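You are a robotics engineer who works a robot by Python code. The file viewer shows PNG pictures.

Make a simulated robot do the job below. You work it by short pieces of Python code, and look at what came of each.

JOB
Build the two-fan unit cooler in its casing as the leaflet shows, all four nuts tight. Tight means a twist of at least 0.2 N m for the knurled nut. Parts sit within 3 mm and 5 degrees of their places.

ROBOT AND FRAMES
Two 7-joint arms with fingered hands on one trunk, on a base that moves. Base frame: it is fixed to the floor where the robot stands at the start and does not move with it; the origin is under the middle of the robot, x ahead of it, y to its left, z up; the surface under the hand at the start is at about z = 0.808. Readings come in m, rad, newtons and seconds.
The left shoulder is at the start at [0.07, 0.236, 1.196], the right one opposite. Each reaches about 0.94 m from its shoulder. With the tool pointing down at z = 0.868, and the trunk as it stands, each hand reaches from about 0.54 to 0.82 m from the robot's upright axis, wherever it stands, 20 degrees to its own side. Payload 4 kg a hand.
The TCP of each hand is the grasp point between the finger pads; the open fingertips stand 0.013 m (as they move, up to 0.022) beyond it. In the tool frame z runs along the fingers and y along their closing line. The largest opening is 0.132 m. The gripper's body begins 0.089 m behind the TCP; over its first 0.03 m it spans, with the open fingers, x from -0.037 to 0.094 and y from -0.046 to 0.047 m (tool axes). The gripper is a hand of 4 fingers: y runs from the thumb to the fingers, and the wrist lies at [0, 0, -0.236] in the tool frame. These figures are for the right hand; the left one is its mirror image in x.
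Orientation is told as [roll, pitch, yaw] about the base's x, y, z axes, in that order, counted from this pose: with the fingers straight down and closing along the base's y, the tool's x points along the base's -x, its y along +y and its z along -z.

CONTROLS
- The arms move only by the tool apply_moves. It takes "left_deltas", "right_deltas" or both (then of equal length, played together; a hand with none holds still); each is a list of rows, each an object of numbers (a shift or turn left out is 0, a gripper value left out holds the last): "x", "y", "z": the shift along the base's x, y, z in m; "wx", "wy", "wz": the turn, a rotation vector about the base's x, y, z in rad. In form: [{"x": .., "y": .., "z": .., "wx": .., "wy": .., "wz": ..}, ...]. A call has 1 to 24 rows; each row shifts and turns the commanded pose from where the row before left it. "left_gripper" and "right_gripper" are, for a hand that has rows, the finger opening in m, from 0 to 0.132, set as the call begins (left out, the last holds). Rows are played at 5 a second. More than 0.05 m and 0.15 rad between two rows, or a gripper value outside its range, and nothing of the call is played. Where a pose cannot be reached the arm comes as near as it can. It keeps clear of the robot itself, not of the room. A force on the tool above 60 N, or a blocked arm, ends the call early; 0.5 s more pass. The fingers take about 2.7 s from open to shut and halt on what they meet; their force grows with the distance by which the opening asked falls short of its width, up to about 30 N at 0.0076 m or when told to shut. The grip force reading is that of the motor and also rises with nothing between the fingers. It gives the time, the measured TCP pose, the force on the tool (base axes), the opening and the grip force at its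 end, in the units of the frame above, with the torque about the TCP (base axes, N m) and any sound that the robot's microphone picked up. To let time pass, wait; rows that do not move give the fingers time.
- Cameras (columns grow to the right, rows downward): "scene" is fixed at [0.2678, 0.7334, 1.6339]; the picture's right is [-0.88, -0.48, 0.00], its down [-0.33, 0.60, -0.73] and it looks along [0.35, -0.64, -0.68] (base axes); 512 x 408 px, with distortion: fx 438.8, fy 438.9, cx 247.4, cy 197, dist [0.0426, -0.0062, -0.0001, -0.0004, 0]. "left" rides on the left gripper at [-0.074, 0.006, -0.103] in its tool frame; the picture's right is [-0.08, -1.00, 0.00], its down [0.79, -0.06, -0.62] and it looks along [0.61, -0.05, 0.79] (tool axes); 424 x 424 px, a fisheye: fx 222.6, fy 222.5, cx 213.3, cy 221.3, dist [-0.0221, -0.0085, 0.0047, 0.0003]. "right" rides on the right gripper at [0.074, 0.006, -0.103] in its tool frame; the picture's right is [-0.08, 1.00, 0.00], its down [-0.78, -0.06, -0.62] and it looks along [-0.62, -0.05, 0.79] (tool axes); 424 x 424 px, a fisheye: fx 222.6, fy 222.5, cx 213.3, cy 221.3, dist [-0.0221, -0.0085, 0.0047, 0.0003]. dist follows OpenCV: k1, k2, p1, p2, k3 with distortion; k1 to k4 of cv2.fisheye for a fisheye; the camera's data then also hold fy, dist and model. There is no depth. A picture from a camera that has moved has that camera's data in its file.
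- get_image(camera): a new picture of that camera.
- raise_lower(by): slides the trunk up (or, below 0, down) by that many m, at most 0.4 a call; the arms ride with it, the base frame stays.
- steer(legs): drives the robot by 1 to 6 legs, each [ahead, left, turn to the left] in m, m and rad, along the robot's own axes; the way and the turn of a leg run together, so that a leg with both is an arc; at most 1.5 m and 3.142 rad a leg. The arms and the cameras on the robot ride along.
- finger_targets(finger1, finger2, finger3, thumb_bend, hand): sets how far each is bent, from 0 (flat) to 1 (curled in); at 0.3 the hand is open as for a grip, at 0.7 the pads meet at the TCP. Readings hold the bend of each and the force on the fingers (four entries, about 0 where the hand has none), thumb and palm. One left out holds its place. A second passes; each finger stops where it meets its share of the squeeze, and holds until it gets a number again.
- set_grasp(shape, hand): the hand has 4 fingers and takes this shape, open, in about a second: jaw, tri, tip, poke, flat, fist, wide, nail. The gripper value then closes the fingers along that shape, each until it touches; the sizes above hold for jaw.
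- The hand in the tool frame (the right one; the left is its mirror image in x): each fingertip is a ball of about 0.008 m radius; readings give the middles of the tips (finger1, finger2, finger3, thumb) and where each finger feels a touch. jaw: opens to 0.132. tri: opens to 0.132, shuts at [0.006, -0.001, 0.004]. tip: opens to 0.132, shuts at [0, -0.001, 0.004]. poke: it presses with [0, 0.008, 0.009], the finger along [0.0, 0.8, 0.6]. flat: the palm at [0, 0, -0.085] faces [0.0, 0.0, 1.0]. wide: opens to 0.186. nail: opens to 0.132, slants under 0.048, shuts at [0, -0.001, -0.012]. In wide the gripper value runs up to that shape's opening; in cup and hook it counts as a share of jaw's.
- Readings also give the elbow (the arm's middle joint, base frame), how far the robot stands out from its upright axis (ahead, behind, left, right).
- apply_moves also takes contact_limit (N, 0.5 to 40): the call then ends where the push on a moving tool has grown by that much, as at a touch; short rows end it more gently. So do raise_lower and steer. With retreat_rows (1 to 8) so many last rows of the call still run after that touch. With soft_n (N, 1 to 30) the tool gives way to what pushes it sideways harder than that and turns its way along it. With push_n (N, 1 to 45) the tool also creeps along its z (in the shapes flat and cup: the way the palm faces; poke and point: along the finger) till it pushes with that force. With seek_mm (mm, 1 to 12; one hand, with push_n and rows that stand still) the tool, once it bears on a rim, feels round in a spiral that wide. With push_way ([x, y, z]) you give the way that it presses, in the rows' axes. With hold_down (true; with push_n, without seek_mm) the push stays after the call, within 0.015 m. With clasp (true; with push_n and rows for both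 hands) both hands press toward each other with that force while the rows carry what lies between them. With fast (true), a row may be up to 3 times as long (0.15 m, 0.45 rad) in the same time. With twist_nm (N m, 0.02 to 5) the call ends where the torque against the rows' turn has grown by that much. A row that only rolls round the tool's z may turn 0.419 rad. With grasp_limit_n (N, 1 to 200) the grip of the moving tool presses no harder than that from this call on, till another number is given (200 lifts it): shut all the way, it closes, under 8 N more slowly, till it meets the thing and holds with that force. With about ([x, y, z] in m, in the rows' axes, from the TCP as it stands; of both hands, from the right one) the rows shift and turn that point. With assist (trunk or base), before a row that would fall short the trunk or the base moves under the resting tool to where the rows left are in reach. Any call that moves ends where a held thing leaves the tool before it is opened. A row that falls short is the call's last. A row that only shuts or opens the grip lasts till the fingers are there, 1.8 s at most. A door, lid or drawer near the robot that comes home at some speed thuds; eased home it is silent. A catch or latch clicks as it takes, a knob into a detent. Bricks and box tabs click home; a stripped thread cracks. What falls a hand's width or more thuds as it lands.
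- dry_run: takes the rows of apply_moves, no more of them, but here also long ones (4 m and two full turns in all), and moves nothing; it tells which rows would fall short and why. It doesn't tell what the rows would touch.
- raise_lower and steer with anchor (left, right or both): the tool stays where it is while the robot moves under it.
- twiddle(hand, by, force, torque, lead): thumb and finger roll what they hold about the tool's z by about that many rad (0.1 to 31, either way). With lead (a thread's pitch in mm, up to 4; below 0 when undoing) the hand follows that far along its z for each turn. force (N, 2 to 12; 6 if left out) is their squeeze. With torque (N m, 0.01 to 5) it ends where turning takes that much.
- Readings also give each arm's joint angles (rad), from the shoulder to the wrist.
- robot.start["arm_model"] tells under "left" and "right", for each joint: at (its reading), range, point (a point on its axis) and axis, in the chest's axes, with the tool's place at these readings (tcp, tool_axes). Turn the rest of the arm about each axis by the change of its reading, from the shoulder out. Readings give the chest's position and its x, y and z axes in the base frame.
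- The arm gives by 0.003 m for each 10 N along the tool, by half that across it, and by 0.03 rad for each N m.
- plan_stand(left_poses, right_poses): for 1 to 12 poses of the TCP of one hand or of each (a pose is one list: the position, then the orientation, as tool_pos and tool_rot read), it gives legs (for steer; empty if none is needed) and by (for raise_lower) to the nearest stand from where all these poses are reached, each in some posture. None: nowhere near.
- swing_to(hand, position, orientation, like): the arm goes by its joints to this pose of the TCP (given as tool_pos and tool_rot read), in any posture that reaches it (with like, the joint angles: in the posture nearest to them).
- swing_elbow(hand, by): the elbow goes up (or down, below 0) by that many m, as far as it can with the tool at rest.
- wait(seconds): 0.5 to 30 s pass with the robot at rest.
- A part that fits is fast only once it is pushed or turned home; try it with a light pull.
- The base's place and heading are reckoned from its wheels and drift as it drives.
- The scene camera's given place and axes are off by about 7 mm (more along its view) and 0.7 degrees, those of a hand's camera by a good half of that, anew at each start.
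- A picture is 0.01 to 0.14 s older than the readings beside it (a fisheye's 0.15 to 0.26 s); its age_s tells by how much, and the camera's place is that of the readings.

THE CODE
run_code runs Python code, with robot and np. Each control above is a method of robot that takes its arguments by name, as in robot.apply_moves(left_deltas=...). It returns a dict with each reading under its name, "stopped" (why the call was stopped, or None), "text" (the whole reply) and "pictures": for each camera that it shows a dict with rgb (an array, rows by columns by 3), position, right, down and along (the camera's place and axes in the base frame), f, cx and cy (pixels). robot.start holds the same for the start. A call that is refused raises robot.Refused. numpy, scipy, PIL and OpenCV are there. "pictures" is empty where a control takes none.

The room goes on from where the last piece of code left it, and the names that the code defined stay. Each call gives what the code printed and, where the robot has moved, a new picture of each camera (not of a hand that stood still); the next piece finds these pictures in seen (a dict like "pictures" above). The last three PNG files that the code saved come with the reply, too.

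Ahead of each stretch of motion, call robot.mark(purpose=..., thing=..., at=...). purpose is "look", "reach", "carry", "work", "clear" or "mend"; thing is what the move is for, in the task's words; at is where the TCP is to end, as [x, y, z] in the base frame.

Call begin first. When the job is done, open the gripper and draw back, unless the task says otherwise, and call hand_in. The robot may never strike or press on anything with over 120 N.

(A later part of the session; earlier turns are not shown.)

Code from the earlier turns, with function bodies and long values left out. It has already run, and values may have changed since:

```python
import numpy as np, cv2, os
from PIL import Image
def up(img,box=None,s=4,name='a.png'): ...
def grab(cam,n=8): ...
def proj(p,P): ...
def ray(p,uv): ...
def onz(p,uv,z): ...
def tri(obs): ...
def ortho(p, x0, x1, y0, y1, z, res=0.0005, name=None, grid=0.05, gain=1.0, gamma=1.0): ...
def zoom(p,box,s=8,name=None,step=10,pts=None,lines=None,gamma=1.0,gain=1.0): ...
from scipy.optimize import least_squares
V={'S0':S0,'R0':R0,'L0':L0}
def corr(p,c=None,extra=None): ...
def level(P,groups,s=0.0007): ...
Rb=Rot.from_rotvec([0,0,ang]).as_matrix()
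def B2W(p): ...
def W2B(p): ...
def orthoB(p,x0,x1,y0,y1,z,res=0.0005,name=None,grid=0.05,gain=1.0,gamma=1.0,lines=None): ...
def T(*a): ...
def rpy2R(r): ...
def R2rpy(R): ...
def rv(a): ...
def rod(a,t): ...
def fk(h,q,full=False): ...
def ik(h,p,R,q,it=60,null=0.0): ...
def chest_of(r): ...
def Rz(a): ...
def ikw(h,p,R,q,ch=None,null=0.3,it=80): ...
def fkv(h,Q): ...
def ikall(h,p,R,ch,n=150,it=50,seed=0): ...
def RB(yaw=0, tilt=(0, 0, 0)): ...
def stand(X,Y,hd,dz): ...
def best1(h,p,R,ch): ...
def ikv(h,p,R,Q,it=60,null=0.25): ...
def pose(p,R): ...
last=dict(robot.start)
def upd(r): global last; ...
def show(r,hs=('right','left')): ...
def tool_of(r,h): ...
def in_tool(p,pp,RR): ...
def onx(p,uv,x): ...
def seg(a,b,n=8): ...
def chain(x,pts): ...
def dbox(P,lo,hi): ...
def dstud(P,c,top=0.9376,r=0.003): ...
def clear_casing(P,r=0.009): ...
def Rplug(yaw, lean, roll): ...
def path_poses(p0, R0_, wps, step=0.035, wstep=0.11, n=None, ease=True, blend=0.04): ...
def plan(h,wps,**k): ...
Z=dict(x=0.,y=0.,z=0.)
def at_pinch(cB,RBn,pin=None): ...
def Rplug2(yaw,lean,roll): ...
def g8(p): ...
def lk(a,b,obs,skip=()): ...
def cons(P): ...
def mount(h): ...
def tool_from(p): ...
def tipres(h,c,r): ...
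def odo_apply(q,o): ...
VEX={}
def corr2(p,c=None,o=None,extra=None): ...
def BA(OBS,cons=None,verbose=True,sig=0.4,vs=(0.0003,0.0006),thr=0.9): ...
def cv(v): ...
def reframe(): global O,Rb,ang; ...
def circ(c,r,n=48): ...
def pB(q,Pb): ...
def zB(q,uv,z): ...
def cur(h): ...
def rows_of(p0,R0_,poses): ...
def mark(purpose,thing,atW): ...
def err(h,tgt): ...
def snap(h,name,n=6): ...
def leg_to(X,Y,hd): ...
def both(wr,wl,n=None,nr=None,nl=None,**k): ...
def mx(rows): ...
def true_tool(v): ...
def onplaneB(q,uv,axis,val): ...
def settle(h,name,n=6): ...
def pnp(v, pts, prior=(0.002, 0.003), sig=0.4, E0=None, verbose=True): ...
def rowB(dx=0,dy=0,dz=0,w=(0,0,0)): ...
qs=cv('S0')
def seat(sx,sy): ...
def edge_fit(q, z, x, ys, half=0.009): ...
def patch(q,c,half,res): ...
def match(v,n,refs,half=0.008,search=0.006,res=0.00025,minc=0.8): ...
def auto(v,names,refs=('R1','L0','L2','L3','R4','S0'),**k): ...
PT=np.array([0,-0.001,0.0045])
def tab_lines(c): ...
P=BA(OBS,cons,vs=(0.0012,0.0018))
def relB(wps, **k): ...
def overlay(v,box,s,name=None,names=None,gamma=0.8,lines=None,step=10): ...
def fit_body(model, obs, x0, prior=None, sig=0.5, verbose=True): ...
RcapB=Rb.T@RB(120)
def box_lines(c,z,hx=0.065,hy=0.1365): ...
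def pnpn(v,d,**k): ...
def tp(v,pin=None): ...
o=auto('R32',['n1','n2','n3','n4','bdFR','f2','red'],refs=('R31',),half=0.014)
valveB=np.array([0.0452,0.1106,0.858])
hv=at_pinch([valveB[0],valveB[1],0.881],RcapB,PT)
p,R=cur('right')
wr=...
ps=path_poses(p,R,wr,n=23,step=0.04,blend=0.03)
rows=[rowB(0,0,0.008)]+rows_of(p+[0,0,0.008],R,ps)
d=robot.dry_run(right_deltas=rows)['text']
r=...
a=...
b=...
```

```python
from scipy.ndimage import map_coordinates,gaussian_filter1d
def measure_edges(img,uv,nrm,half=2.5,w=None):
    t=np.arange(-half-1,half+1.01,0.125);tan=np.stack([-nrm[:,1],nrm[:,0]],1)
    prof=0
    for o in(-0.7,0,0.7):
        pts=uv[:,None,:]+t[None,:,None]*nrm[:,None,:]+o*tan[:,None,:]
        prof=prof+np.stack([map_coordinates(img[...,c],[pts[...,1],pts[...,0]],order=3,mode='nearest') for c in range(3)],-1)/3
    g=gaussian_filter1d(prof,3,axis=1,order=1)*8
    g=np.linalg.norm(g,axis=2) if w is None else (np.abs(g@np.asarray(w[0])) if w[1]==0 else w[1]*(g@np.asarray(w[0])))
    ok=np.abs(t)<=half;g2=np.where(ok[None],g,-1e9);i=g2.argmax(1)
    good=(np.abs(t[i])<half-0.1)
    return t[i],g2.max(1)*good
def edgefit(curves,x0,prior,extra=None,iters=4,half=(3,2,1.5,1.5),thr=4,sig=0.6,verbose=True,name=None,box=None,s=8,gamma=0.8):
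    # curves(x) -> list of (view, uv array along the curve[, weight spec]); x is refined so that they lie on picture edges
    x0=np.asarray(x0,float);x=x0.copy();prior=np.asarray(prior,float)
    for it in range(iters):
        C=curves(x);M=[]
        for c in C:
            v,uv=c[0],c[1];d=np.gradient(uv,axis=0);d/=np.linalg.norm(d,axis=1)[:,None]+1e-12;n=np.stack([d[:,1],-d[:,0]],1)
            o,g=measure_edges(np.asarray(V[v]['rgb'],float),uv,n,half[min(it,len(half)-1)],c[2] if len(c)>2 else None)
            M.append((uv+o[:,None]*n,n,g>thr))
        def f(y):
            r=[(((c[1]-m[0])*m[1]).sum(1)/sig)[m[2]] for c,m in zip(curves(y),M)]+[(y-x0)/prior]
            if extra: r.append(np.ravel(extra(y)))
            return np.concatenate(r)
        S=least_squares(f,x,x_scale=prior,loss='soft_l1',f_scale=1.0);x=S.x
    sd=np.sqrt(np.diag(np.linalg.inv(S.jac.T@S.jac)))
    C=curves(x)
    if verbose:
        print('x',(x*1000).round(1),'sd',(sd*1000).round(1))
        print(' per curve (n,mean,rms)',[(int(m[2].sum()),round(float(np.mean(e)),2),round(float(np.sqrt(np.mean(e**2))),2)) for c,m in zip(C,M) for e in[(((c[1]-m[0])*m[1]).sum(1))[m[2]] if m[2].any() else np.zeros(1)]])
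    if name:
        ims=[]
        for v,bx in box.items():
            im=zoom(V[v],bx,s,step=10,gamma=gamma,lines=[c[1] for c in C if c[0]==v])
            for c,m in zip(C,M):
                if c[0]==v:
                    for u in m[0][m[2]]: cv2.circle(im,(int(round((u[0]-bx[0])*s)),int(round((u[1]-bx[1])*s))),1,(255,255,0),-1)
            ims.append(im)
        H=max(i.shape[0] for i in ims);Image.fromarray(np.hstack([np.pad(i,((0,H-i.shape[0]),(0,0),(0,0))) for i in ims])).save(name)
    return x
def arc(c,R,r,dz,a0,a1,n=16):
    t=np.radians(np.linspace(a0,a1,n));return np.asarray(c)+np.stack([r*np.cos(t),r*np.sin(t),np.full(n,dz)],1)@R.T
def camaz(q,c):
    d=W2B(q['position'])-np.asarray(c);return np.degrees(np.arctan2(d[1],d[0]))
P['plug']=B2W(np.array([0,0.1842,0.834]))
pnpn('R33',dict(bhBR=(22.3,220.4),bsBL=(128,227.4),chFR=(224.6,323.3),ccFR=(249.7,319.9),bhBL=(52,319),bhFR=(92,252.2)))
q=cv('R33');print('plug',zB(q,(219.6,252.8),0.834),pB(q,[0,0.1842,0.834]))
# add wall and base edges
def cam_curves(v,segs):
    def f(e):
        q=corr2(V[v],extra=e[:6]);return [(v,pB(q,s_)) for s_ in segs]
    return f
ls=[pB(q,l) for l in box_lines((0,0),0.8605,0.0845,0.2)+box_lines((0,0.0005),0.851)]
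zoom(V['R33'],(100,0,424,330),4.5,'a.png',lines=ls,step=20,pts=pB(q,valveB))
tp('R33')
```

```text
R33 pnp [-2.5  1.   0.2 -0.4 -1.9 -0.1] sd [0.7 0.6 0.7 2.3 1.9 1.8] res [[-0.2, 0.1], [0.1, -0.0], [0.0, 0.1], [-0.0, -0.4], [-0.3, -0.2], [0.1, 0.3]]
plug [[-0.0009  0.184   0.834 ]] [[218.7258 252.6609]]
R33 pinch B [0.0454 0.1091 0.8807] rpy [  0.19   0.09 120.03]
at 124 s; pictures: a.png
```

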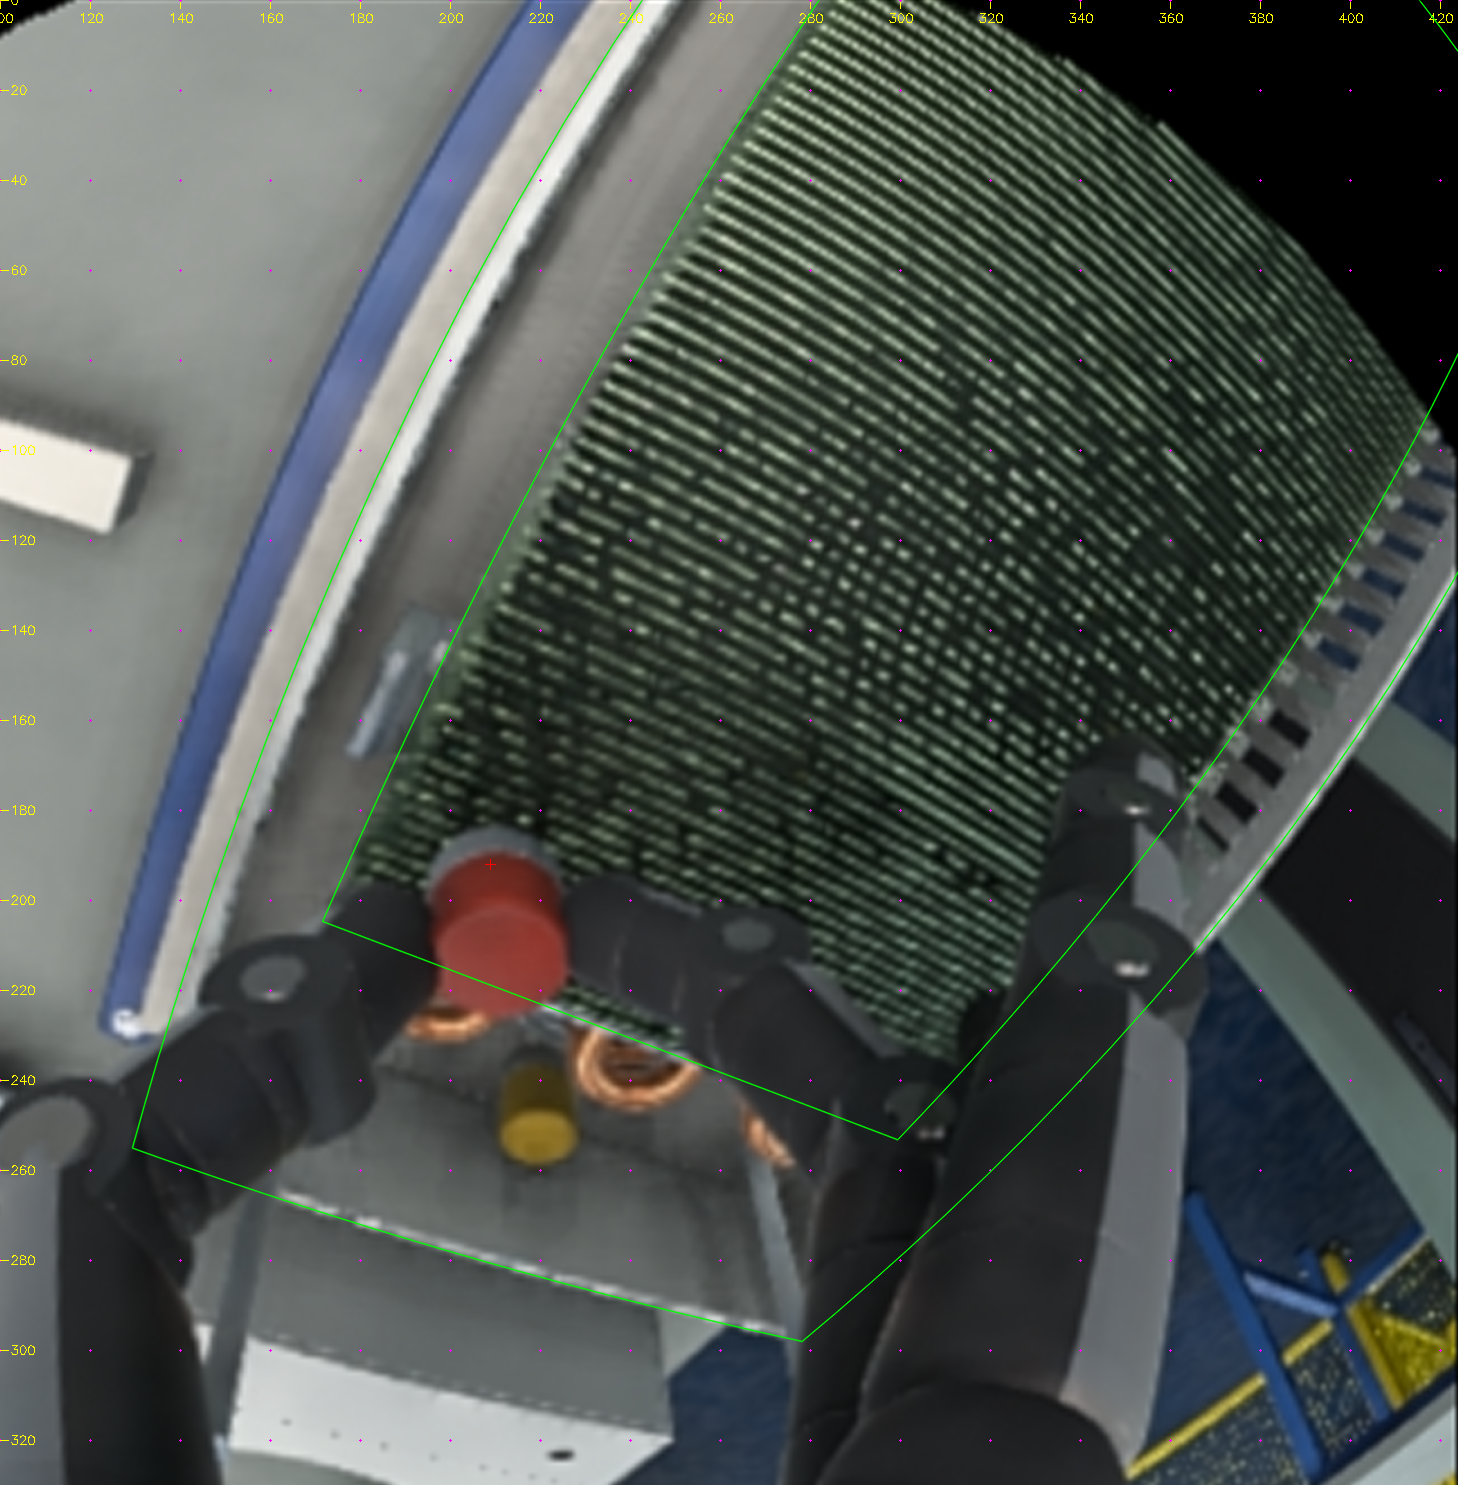

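```python
def cyl_sil(q,c,R,r,z0,z1,n=6):
    # two silhouette lines of a cylinder (axis R[:,2]) between heights z0..z1 from c
    ax=R[:,2];cam=W2B(q['position']);d=cam-c;d=d-ax*(d@ax);D=np.linalg.norm(d);e=d/D;f=np.cross(ax,e);a=np.arccos(r/D)
    return [np.array([c+ax*z+r*(np.cos(a)*e+s_*np.sin(a)*f) for z in np.linspace(z0,z1,n)]) for s_ in(1,-1)]
def capc(x,views=('R30','R31')):
    c=x[:3];out=[]
    for v in views:
        q=cv(v);az=camaz(q,c);I=np.eye(3)
        out+=[(v,pB(q,arc(c,I,x[3],0,az-180,az+180,36))),(v,pB(q,arc(c,I,x[3],-x[4],az-60,az+60))),(v,pB(q,arc(c,I,x[5],-x[6],az-55,az+55)))]
    return out
xk=edgefit(capc,[-0.023,-0.534,0.826,0.0092,0.012,0.0092,0.018],[.002,.002,.001,.001,.002,.001,.001],extra=lambda x:[(x[2]-x[6]-0.808)/0.0003],name='a.png',box={'R30':(185,150,235,200),'R31':(185,178,235,228)},s=14,thr=3)
for v,uv in(('L12',(173,298.7)),('L10',(172.6,297.5)),('S6',(293.5,194.9))):
    q=cv(v) if v[0]!='S' else qs
    print(v,[zB(q,uv,z).round(4) for z in(0.856,0.858,0.860)])
```

```text
x [ -23.3 -534.   827.     9.4   13.    10.2   19. ] sd [0.2 0.3 0.6 0.1 0.3 0.3 0.6]
 per curve (n,mean,rms) [(34, 0.06, 0.46), (15, 0.12, 0.3), (15, 0.01, 0.11), (34, -0.04, 0.53), (16, -0.02, 0.16), (12, 0.0, 0.17)]
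L12 [array([[0.0459, 0.1103, 0.856 ]]), array([[0.0436, 0.1106, 0.858 ]]), array([[0.0414, 0.111 , 0.86  ]])]
L10 [array([[0.0475, 0.1103, 0.856 ]]), array([[0.0453, 0.1106, 0.858 ]]), array([[0.0431, 0.111 , 0.86  ]])]
S6 [array([[0.0459, 0.1091, 0.856 ]]), array([[0.0443, 0.1107, 0.858 ]]), array([[0.0428, 0.1122, 0.86  ]])]
at 124 s; pictures: a.png
```

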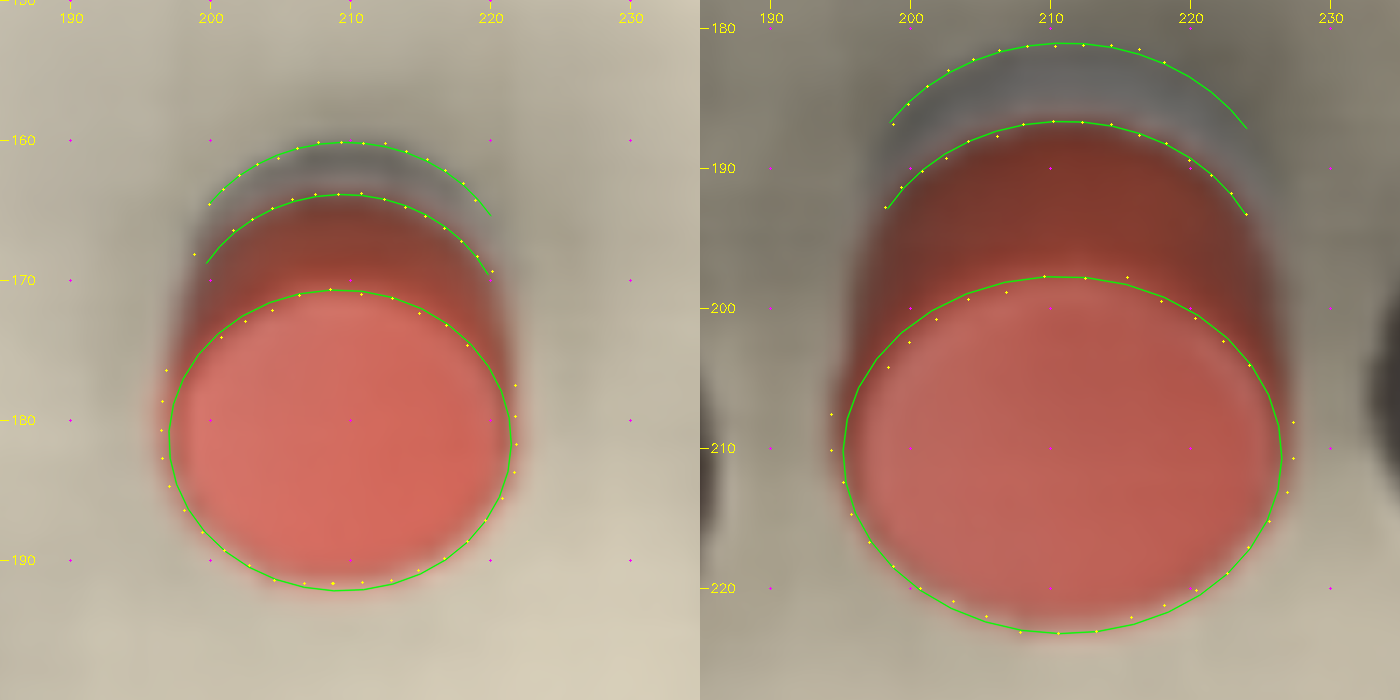

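```python
valveB=np.array([0.0445,0.1107,0.858])
VEX['S7']=np.zeros(6)
def capc2(x,v='R33',sv='S7'):
    c=x[:3];R=rv([x[3],x[4],0]);q=cv(v);az=camaz(q,c)
    out=[(v,pB(q,arc(c,R,0.0094,0,az-55,az+55))),(v,pB(q,arc(c,R,0.0094,0,az+125,az+235))),(v,pB(q,arc(c,R,0.0094,-0.013,az-60,az+60))),(v,pB(q,arc(c,R,0.0102,-0.019,az-55,az+55)))]
    if sv:
        az=camaz(qs,c)
        out+=[(sv,pB(qs,arc(c,R,0.0094,0,az+120,az+240,6))),(sv,pB(qs,arc(c,R,0.0094,-0.013,az-60,az+60,6))),(sv,pB(qs,arc(c,R,0.0102,-0.019,az-45,az+45,5)))]
    return out
for sv in(None,'S7'):
    bx={'R33':(185,178,235,230)}
    if sv: bx['S7']=(275,170,315,210)
    x=edgefit(lambda x:capc2(x,sv=sv),[0.0454,0.1091,0.8865,0,0],[.002,.002,.0012,.05,.05],name='a.png',box=bx,s=14,thr=3)
    print('bottom',(x[:3]+rv([x[3],x[4],0])@[0,0,-0.019]).round(4),np.degrees(x[3:]).round(1))
x2=edgefit(lambda x:capc2(x,v='R32',sv=None),[-0.023,-0.534,0.828,0,0],[.002,.002,.0012,.05,.05],thr=3)
```

```text
x [ 44.1 108.8 886.3  -7.9 -62.8] sd [ 0.2  0.4  0.6 11.7 14.1]
 per curve (n,mean,rms) [(14, 0.06, 0.34), (12, 0.06, 0.58), (16, -0.13, 0.21), (15, 0.18, 0.53)]
bottom [0.0453 0.1087 0.8673] [-0.5 -3.6]
x [ 44.2 108.7 886.6  -8.5 -59.7] sd [ 0.2  0.3  0.5 11.7 14.1]
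 per curve (n,mean,rms) [(14, 0.07, 0.34), (12, 0.12, 0.7), (16, -0.13, 0.21), (15, 0.18, 0.53), (3, -0.6, 0.62), (4, -0.03, 0.2), (3, -1.14, 1.33)]
bottom [0.0453 0.1085 0.8676] [-0.5 -3.4]
x [ -24.8 -533.3  826.    -2.4  -56.3] sd [ 0.2  0.4  0.6 12.1 14.6]
 per curve (n,mean,rms) [(13, -0.04, 0.17), (16, -0.07, 0.19), (16, -0.01, 0.23), (13, -0.08, 0.34)]
at 124 s; pictures: a.png
```

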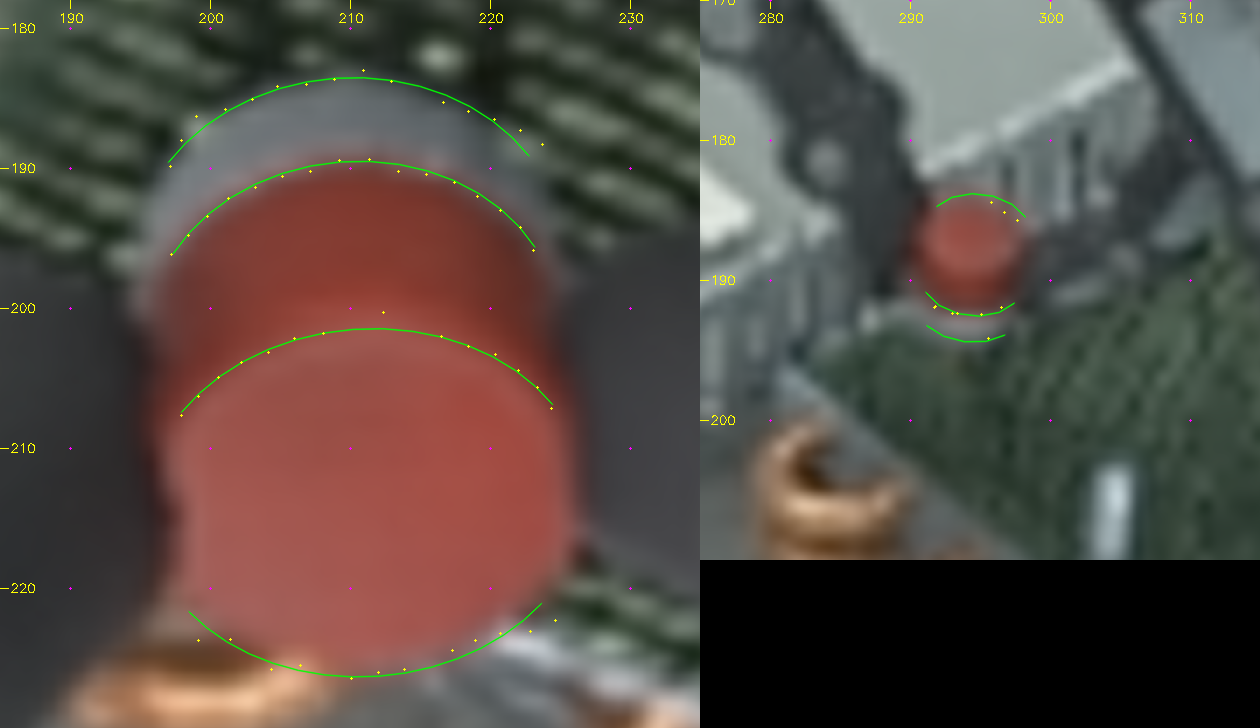

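```python
def move_body(v,cB,wB,tB):
    # tool pose that turns the held thing by rotvec wB (bench axes) about cB and brings cB to tB
    p,R=true_tool(v);Rw=Rb@rv(wB)@Rb.T
    return (B2W(np.asarray(tB,float))+Rw@(p-B2W(np.asarray(cB,float))),Rw@R)
cb=np.array([0.0453,0.1086,0.8675]);w=np.radians([0.4,3.3,0])
g=move_body('R33',cb,w,[valveB[0],valveB[1],0.862])
p,R=true_tool('R33')
capT=R.T@(B2W(cb)-p);print('cap bottom in tool',capT)
rows=rows_of(p,R,path_poses(p,R,[g],n=3))+[rowB(0,0,-0.002)]*6
mark('carry','red cap',g[0]-[0,0,0.01])
r=upd(robot.apply_moves(right_deltas=rows,contact_limit=3));show(r,('right',))
settle('right','R34');snap('scene','S8');VEX['R34']=VEX['R33'].copy()
o=auto('R34',['bhBR','bsBL','chFR','ccFR','bhBL','bhFR'],refs=('R33',),half=0.012);print(o)
pnpn('R34',o,E0=VEX['R33']);p,R=tp('R34');print('cap bottom',W2B(p+R@capT))
show({'time':0},('right',))
Image.fromarray(np.hstack([zoom(V['R34'],(170,165,260,255),10,step=5,gamma=0.8),zoom(V['S8'],(275,170,320,215),20,step=5,gamma=0.8)])).save('a.png')
```

```text
cap bottom in tool [ 0.0004 -0.0007  0.0177]
t 126.3 stopped: stopped in row 7 (right hand): the force on the tool changed by as much as was asked; the commanded pose now lies on the row's line, as far along as the tool got
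  right B [0.0451 0.1121 0.8783] rpyB [  2.98  -1.82 120.  ] F [-0.2, -0.5, 0.5] T [-0.02, 0.02, 0.0] open 0.0136 gf 12.1
     q [1.67, -0.03, -2.012, 1.417, -1.141, 0.222, -0.529] bend [0.15, 0.66, 0.27, 0.66] ff [0.1, 12.6, 0.0, 0.0, 12.6, 0.1]
  | right_touch: [-, [-0.0002, 0.0102, 0.0052], -, [-0.0001, -0.0094, 0.0048]] | right joints allow a turn about the tool's z of: [3.665, -2.793] | stopped in row 7 (right hand): the force on the tool changed by as much as was asked; the commanded pose now lies on the row's line, as far along as the tool got
{'bhBR': (np.float64(13.008377323147954), np.float64(227.20583765591041)), 'bsBL': (np.float64(122.28346824541318), np.float64(230.7674130973815)), 'chFR': (np.float64(224.47943469817068), np.float64(323.55430461469416)), 'bhBL': (np.float64(47.96185896586522), np.float64(323.11352266360774))}
R34 pnp [-1.5 -0.9 -1.  -0.5 -2.2  0.6] sd [0.7 0.7 0.8 2.3 2.  1.9] res [[-0.1, -0.1], [0.0, -0.2], [-0.1, 0.1], [0.3, 0.2]]
R34 pinch B [0.0447 0.1112 0.8727] rpy [  2.85  -1.78 120.04]
cap bottom [0.0439 0.1107 0.8595]
t 0 stopped: None
  right B [0.045  0.112  0.8783] rpyB [  2.97  -1.82 120.  ] F [-0.2, -0.1, -0.3] T [-0.03, 0.03, 0.02] open 0.0136 gf 12.0
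     q [1.67, -0.03, -2.012, 1.417, -1.141, 0.22, -0.529] bend [0.15, 0.66, 0.27, 0.66] ff [0.1, 12.5, 0.0, 0.1, 12.6, 0.0]
  |
at 127 s; pictures: scene, right, a.png
```

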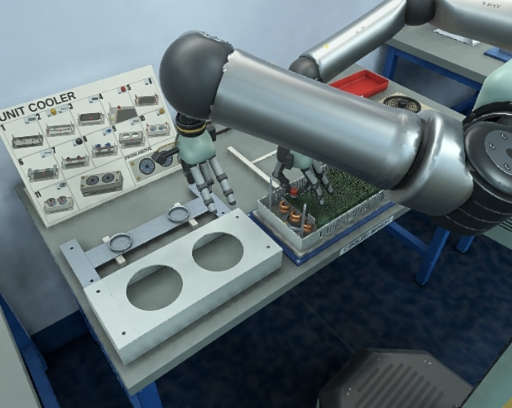

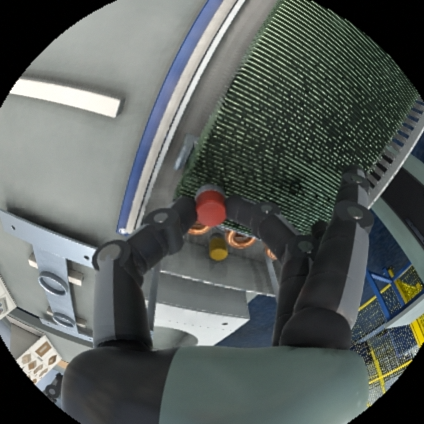

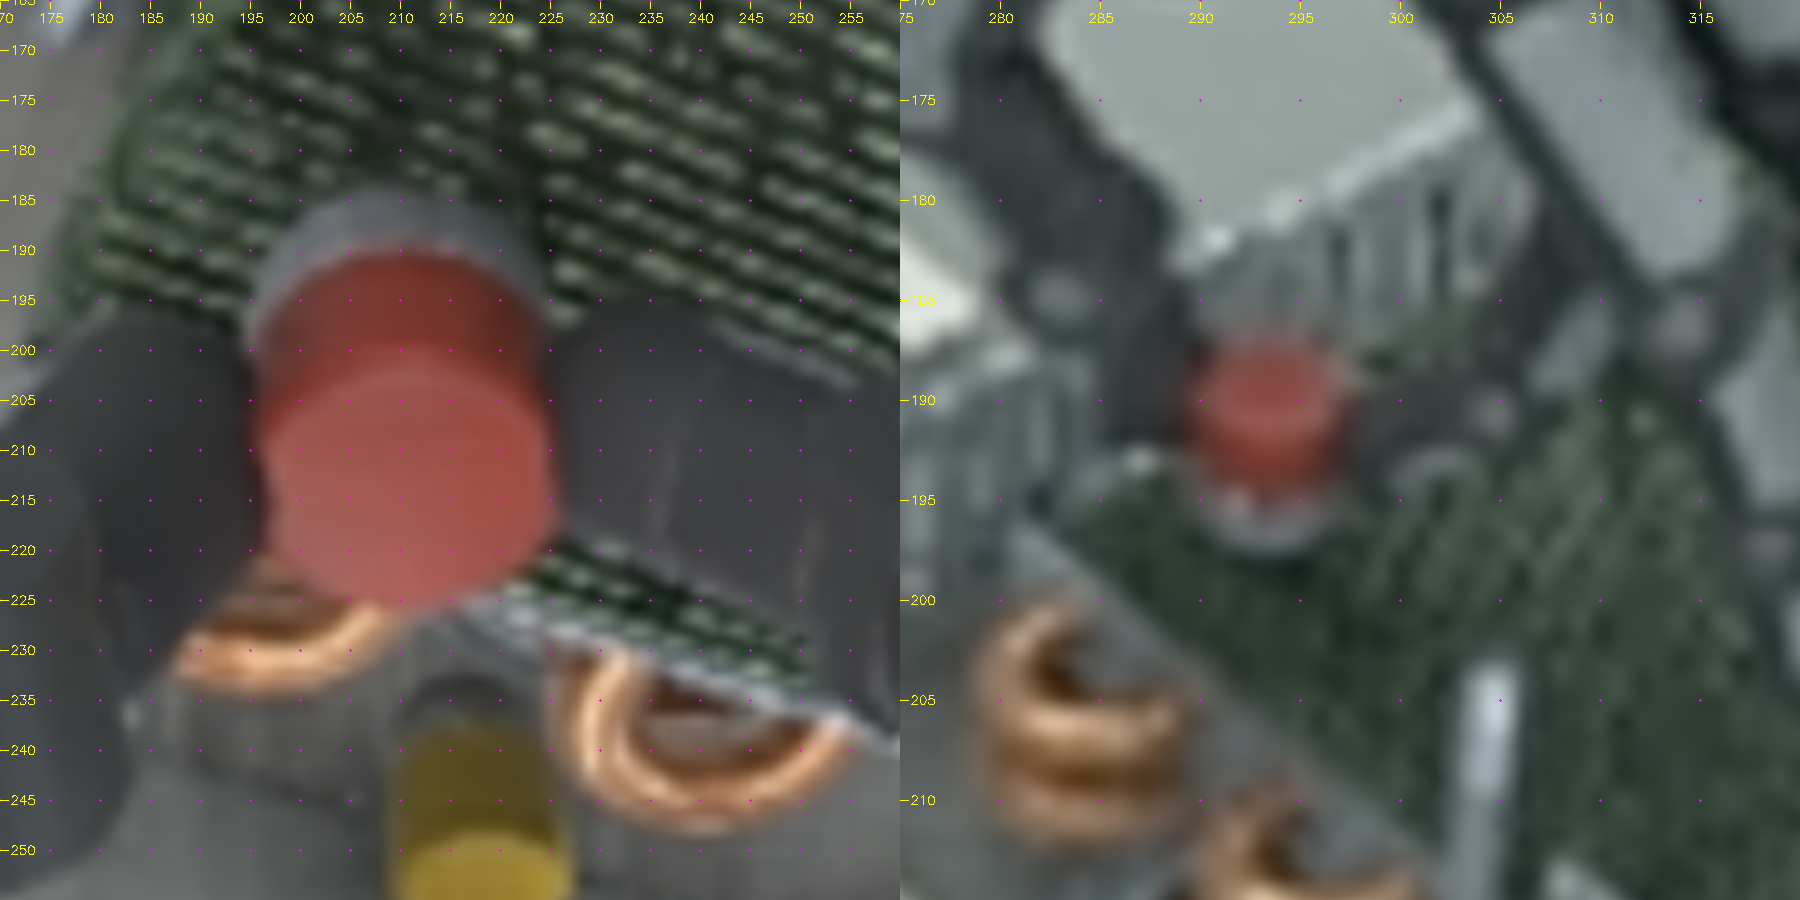

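```python
mark('work','red cap',g[0]-[0,0,0.01])
r=upd(robot.apply_moves(right_deltas=[Z]*3,push_n=15,seek_mm=3,push_way=[0,0,-1],grasp_limit_n=18));show(r,('right',))
settle('right','R35');snap('scene','S9');VEX['R35']=VEX['R34'].copy()
o=auto('R35',['bhBR','bsBL','chFR','ccFR','bhBL','bhFR'],refs=('R33',),half=0.012);print(o)
pnpn('R35',o,E0=VEX['R33']);p,R=tp('R35');print('cap bottom',W2B(p+R@capT))
show({'time':0},('right',))
Image.fromarray(np.hstack([zoom(V['R35'],(170,165,260,255),10,step=5,gamma=0.8),zoom(V['S9'],(275,170,320,215),20,step=5,gamma=0.8)])).save('a.png')
```

```text
t 131.1 stopped: stopped in row 3 (right hand): it sank and bears again, or is held from two sides; the commanded pose is now the measured one
  right B [0.047 0.112 0.871] rpyB [  2.82  -1.84 119.96] F [-1.5, -0.4, 3.0] T [0.01, -0.02, 0.02] open 0.0141 gf 17.9
     q [1.658, -0.031, -2.018, 1.405, -1.138, 0.215, -0.539] bend [0.15, 0.66, 0.27, 0.66] ff [0.0, 19.5, 0.1, 0.0, 17.9, 0.0]
  | left_mean force: [-0.09, -0.08, -0.08] | right_mean force: [0.03, 0.18, 5.45] | right_touch: [-, [0.0001, 0.0097, 0.0045], -, [-0.0002, -0.0086, 0.0046]] | right joints allow a turn about the tool's z of: [3.665, -2.793] | the right tool went since the first touch: [0.0006, -0.0016, -0.0053] | heard: snap | stopped in row 3 (right hand): it sank and bears again, or is held from two sides; the commanded pose is now the measured one
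{'bhBR': (np.float64(11.429335014159363), np.float64(230.9789324565525)), 'bsBL': (np.float64(120.80086823964811), np.float64(235.04645368953362)), 'chFR': (np.float64(224.7802430914136), np.float64(328.2925716952637)), 'ccFR': (np.float64(250.36630931043143), np.float64(323.9850303683696)), 'bhBL': (np.float64(48.46403816364693), np.float64(326.08556134779667))}
R35 pnp [-4.1 -0.2 -0.1 -2.7 -2.1 -2.2] sd [0.7 0.6 0.7 2.5 1.8 1.9] res [[-0.2, -0.0], [0.2, 0.2], [0.1, 0.1], [-0.0, -0.3], [-0.2, -0.3]]
R35 pinch B [0.0444 0.1105 0.8661] rpy [  2.71  -1.67 119.84]
cap bottom [0.0436 0.1101 0.8529]
t 0 stopped: None
  right B [0.047 0.112 0.871] rpyB [  2.82  -1.83 119.97] F [-1.6, -1.3, 3.7] T [-0.04, 0.01, 0.05] open 0.0141 gf 18.2
     q [1.658, -0.031, -2.018, 1.405, -1.136, 0.215, -0.539] bend [0.15, 0.66, 0.27, 0.66] ff [0.0, 19.4, 0.0, 0.1, 17.9, 0.0]
  |
at 132 s; pictures: scene, right, a.png
```

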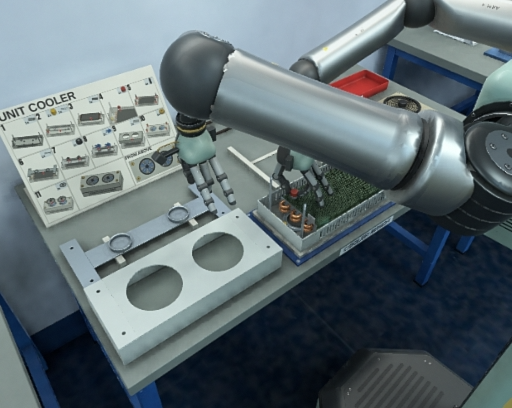

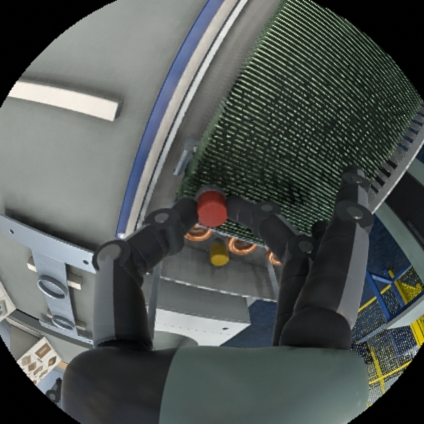

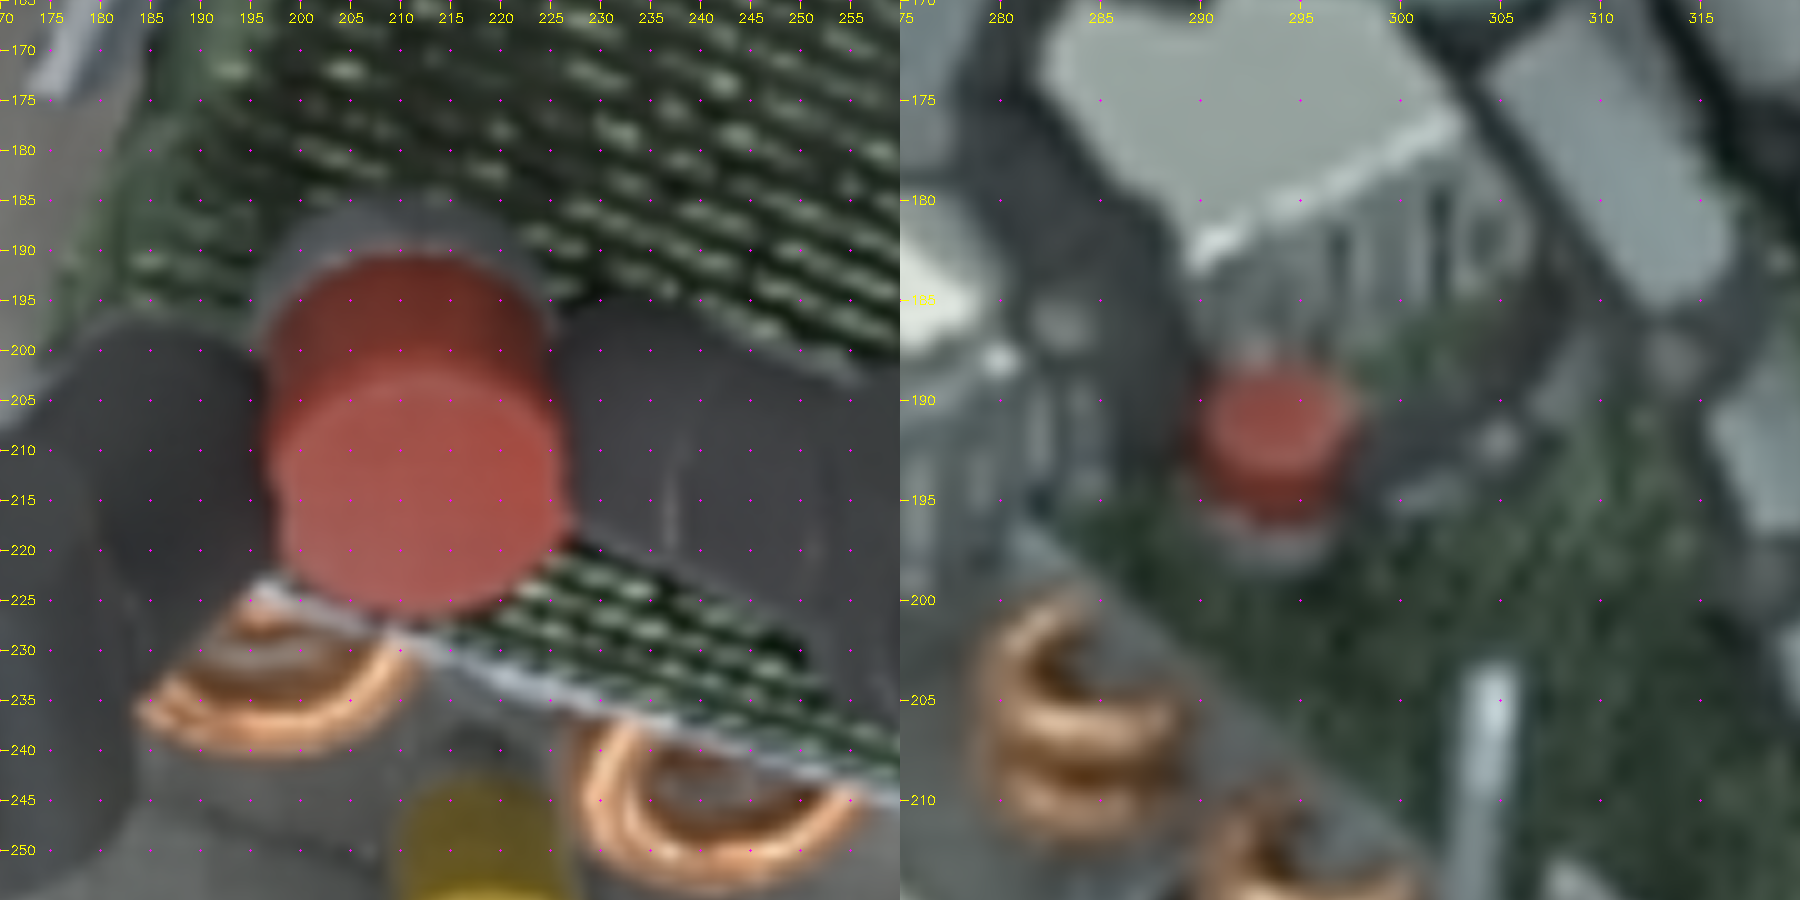

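```python
r=upd(robot.apply_moves(right_deltas=[rowB(0,0,0.0012),rowB(0,0,0.0012),Z,Z,Z]));show(r,('right',))
```

```text
t 132.7 stopped: None
  right B [0.0479 0.11   0.8722] rpyB [  2.93  -1.76 120.04] F [-0.6, -0.2, -2.2] T [-0.04, -0.03, 0.0] open 0.0139 gf 18.4
     q [1.66, -0.03, -2.018, 1.407, -1.138, 0.215, -0.539] bend [0.15, 0.66, 0.27, 0.66] ff [0.1, 17.8, 0.1, 0.0, 17.4, 0.0]
  | left_mean force: [-0.04, 0.18, 0.01] | right_mean force: [-0.82, -0.56, -1.96] | right_touch: [-, [0.0003, 0.0092, 0.0046], -, [0.0003, -0.0093, 0.0045]] | right joints allow a turn about the tool's z of: [3.665, -2.793]
at 133 s; pictures: scene
```

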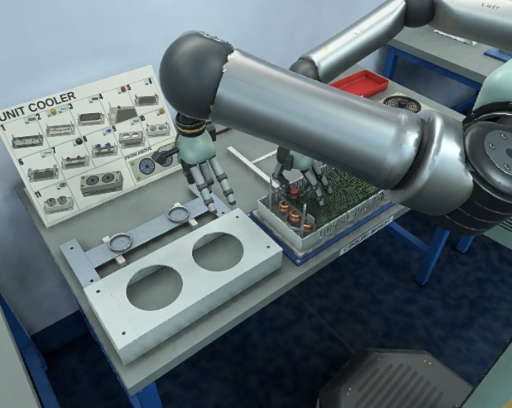

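```python
R90B=Rb.T@RB(90)
p,R=cur('right')
for n in('stBL','stFL','stBR','stFR'):
    s=W2B(P[n])
    wps=[(B2W(np.array([0.045,0.11,0.99])),RB(110)),at_pinch([s[0],s[1],1.0],R90B,PT),at_pinch([s[0],s[1],0.93],R90B,PT),at_pinch([s[0],s[1],0.872],R90B,PT)]
    d=robot.dry_run(right_deltas=rows_of(p,R,wps))['text'];print(n,d.split('\nright fingertips')[0])
for n in('s1','s4'):
    s=W2B(P[n])
    wps=[(B2W(np.array([0.045,0.11,0.99])),RB(110)),(B2W(np.array([0.04,-0.18,0.98])),RB(95)),at_pinch([s[0],s[1],0.96],R90B,PT),at_pinch([s[0],s[1],0.85],R90B,PT)]
    d=robot.dry_run(right_deltas=rows_of(p,R,wps))['text'];print(n,d.split('\nright fingertips')[0])
print(robot.start['arm_model']['right'])
```

```text
stBL every row is in reach
stFL every row is in reach
stBR every row is in reach
stFR every row is in reach
s1 every row is in reach
s4 right hand would fall short: row 3 (row 3: joint 3, 5 at its end (1 is at the shoulder); short by 0.032 m and 0.017 rad; another posture of the arm reaches the last pose; with assist the robot looks for a place from which the rows are in reach)
{'at': [-0.0555, 2.24519, 0.17471, 1.87763, -1.42716, 0.66567, 0.43773], 'range': [[-1.15192, 2.96706], [-0.40143, 2.56563], [-2.56563, 2.56563], [0.03491, 2.51327], [-1.46608, 1.46608], [-2.00713, 2.00713], [-3.00197, 3.00197]], 'point': [[0.0666, -0.1599, 0.0008], [0.0666, -0.2332, 0.0009], [0.07, -0.3144, 0.0661], [0.1091, -0.5006, 0.2207], [0.3813, -0.4279, 0.2096], [0.4021, -0.472, 0.1481], [0.4024, -0.4722, 0.0931]], 'axis': [[0.0, -1.0, 0.0019], [-0.9986, 0.0001, 0.0526], [0.0328, -0.7798, 0.6251], [-0.1332, 0.6165, 0.776], [0.3304, -0.7106, 0.6212], [0.9057, 0.4239, 0.0031], [0.0048, -0.0029, -1.0]], 'slides': [False, False, False, False, False, False, False], 'tcp': [0.4032, -0.4727, -0.0882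], 'tool_axes': [[-1.0, 0.0, -0.0048], [0.0, 1.0, -0.0029], [0.0048, -0.0029, -1.0]]}
at 133 s; pictures: scene
```

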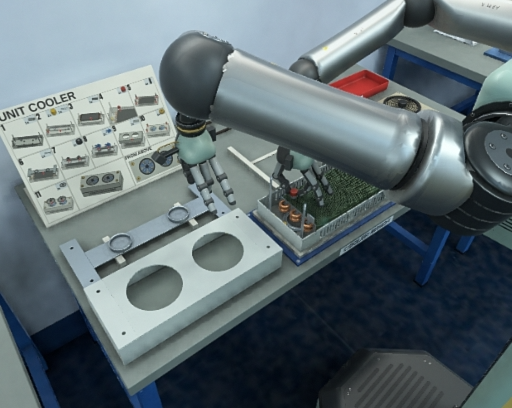

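```python
p,R=cur('right')
mark('clear','red cap',p+[0,0,0.03])
r=upd(robot.apply_moves(right_deltas=[rowB(0,0,-0.001),Z,Z],right_gripper=0.027));show(r,('right',))
s=W2B(P['s1']);hv=at_pinch([s[0],s[1],0.877],R90B,PT)
p,R=cur('right')
wr=[(p+[0,0,0.035],R),(B2W(np.array([0.045,-0.02,0.95])),RB(108)),(B2W(np.array([0.035,-0.12,0.975])),RB(100)),(B2W(np.array([0.01,-0.245,0.972])),RB(92)),(hv[0]+[0,0,0.035],hv[1]),hv]
ps=path_poses(p,R,wr,n=17,step=0.04,blend=0.03);rows=rows_of(p,R,ps)
print(mx(rows));print(np.array([W2B(a) for a,b in ps]).round(3))
d=robot.dry_run(right_deltas=rows)['text'];print(d)
if d.startswith('every row') and last['right_opening']>0.02:
    mark('reach','sleeve 1',hv[0])
    r=upd(robot.apply_moves(right_deltas=rows));show(r,('right',))
    settle('right','R36');snap('scene','S10');VEX['R36']=np.zeros(6)
    overlay('R36',(0,0,424,424),3.5,'a.png',step=20,names=[n for n in P if n[:2] in('bs','st','wB','wF','bd','n1','n2','n3','n4','m1','m2','s1','s2','s3','s4','f1','f2')])
    zoom(V['S10'],(260,160,340,240),12,'b.png')
```

```text
t 133.8 stopped: None
  right B [0.0475 0.1102 0.8721] rpyB [  2.95  -1.78 120.08] F [0.2, -0.5, 0.1] T [0.0, 0.02, 0.0] open 0.0261 gf 0.0
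     q [1.658, -0.03, -2.018, 1.407, -1.136, 0.215, -0.539] bend [0.11, 0.62, 0.2, 0.62] ff [0.1, 0.1, 0.0, 0.0, 0.1, 0.1]
  | left_mean force: [-0.1, 0.09, 0.18] | right_mean force: [0.04, -0.53, -0.08] | right joints allow a turn about the tool's z of: [3.665, -2.793]
(17, np.float64(0.0323), np.float64(0.052))
[[ 0.047  0.11   0.891]
 [ 0.047  0.093  0.911]
 [ 0.047  0.064  0.922]
 [ 0.046  0.033  0.932]
 [ 0.045  0.002  0.943]
 [ 0.044 -0.028  0.952]
 [ 0.041 -0.06   0.96 ]
 [ 0.038 -0.091  0.968]
 [ 0.034 -0.122  0.973]
 [ 0.028 -0.154  0.974]
 [ 0.022 -0.185  0.973]
 [ 0.016 -0.217  0.973]
 [ 0.009 -0.245  0.965]
 [ 0.002 -0.267  0.945]
 [-0.004 -0.284  0.919]
 [-0.006 -0.291  0.896]
 [-0.006 -0.291  0.881]]
every row is in reach
right fingertips at the last pose, as now bent (base frame): [[0.264, -0.39, 0.885], [0.338, -0.398, 0.876], [0.289, -0.351, 0.881], [0.377, -0.416, 0.878]]
t 138.2 stopped: None
  right B [-0.0059 -0.2899  0.8821] rpyB [-0.29 -0.23 89.91] F [-0.2, -0.2, -0.5] T [0.02, -0.01, -0.02] open 0.0285 gf 0.1
     q [1.852, 1.141, -2.224, 2.135, -1.164, -0.113, -0.534] bend [0.04, 0.62, 0.02, 0.61] ff [0.1, 0.1, 0.0, 0.0, 0.0, 0.1]
  | right joints allow a turn about the tool's z of: [3.491, -2.443]
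at 139 s; pictures: scene, right, a.png, b.png
```

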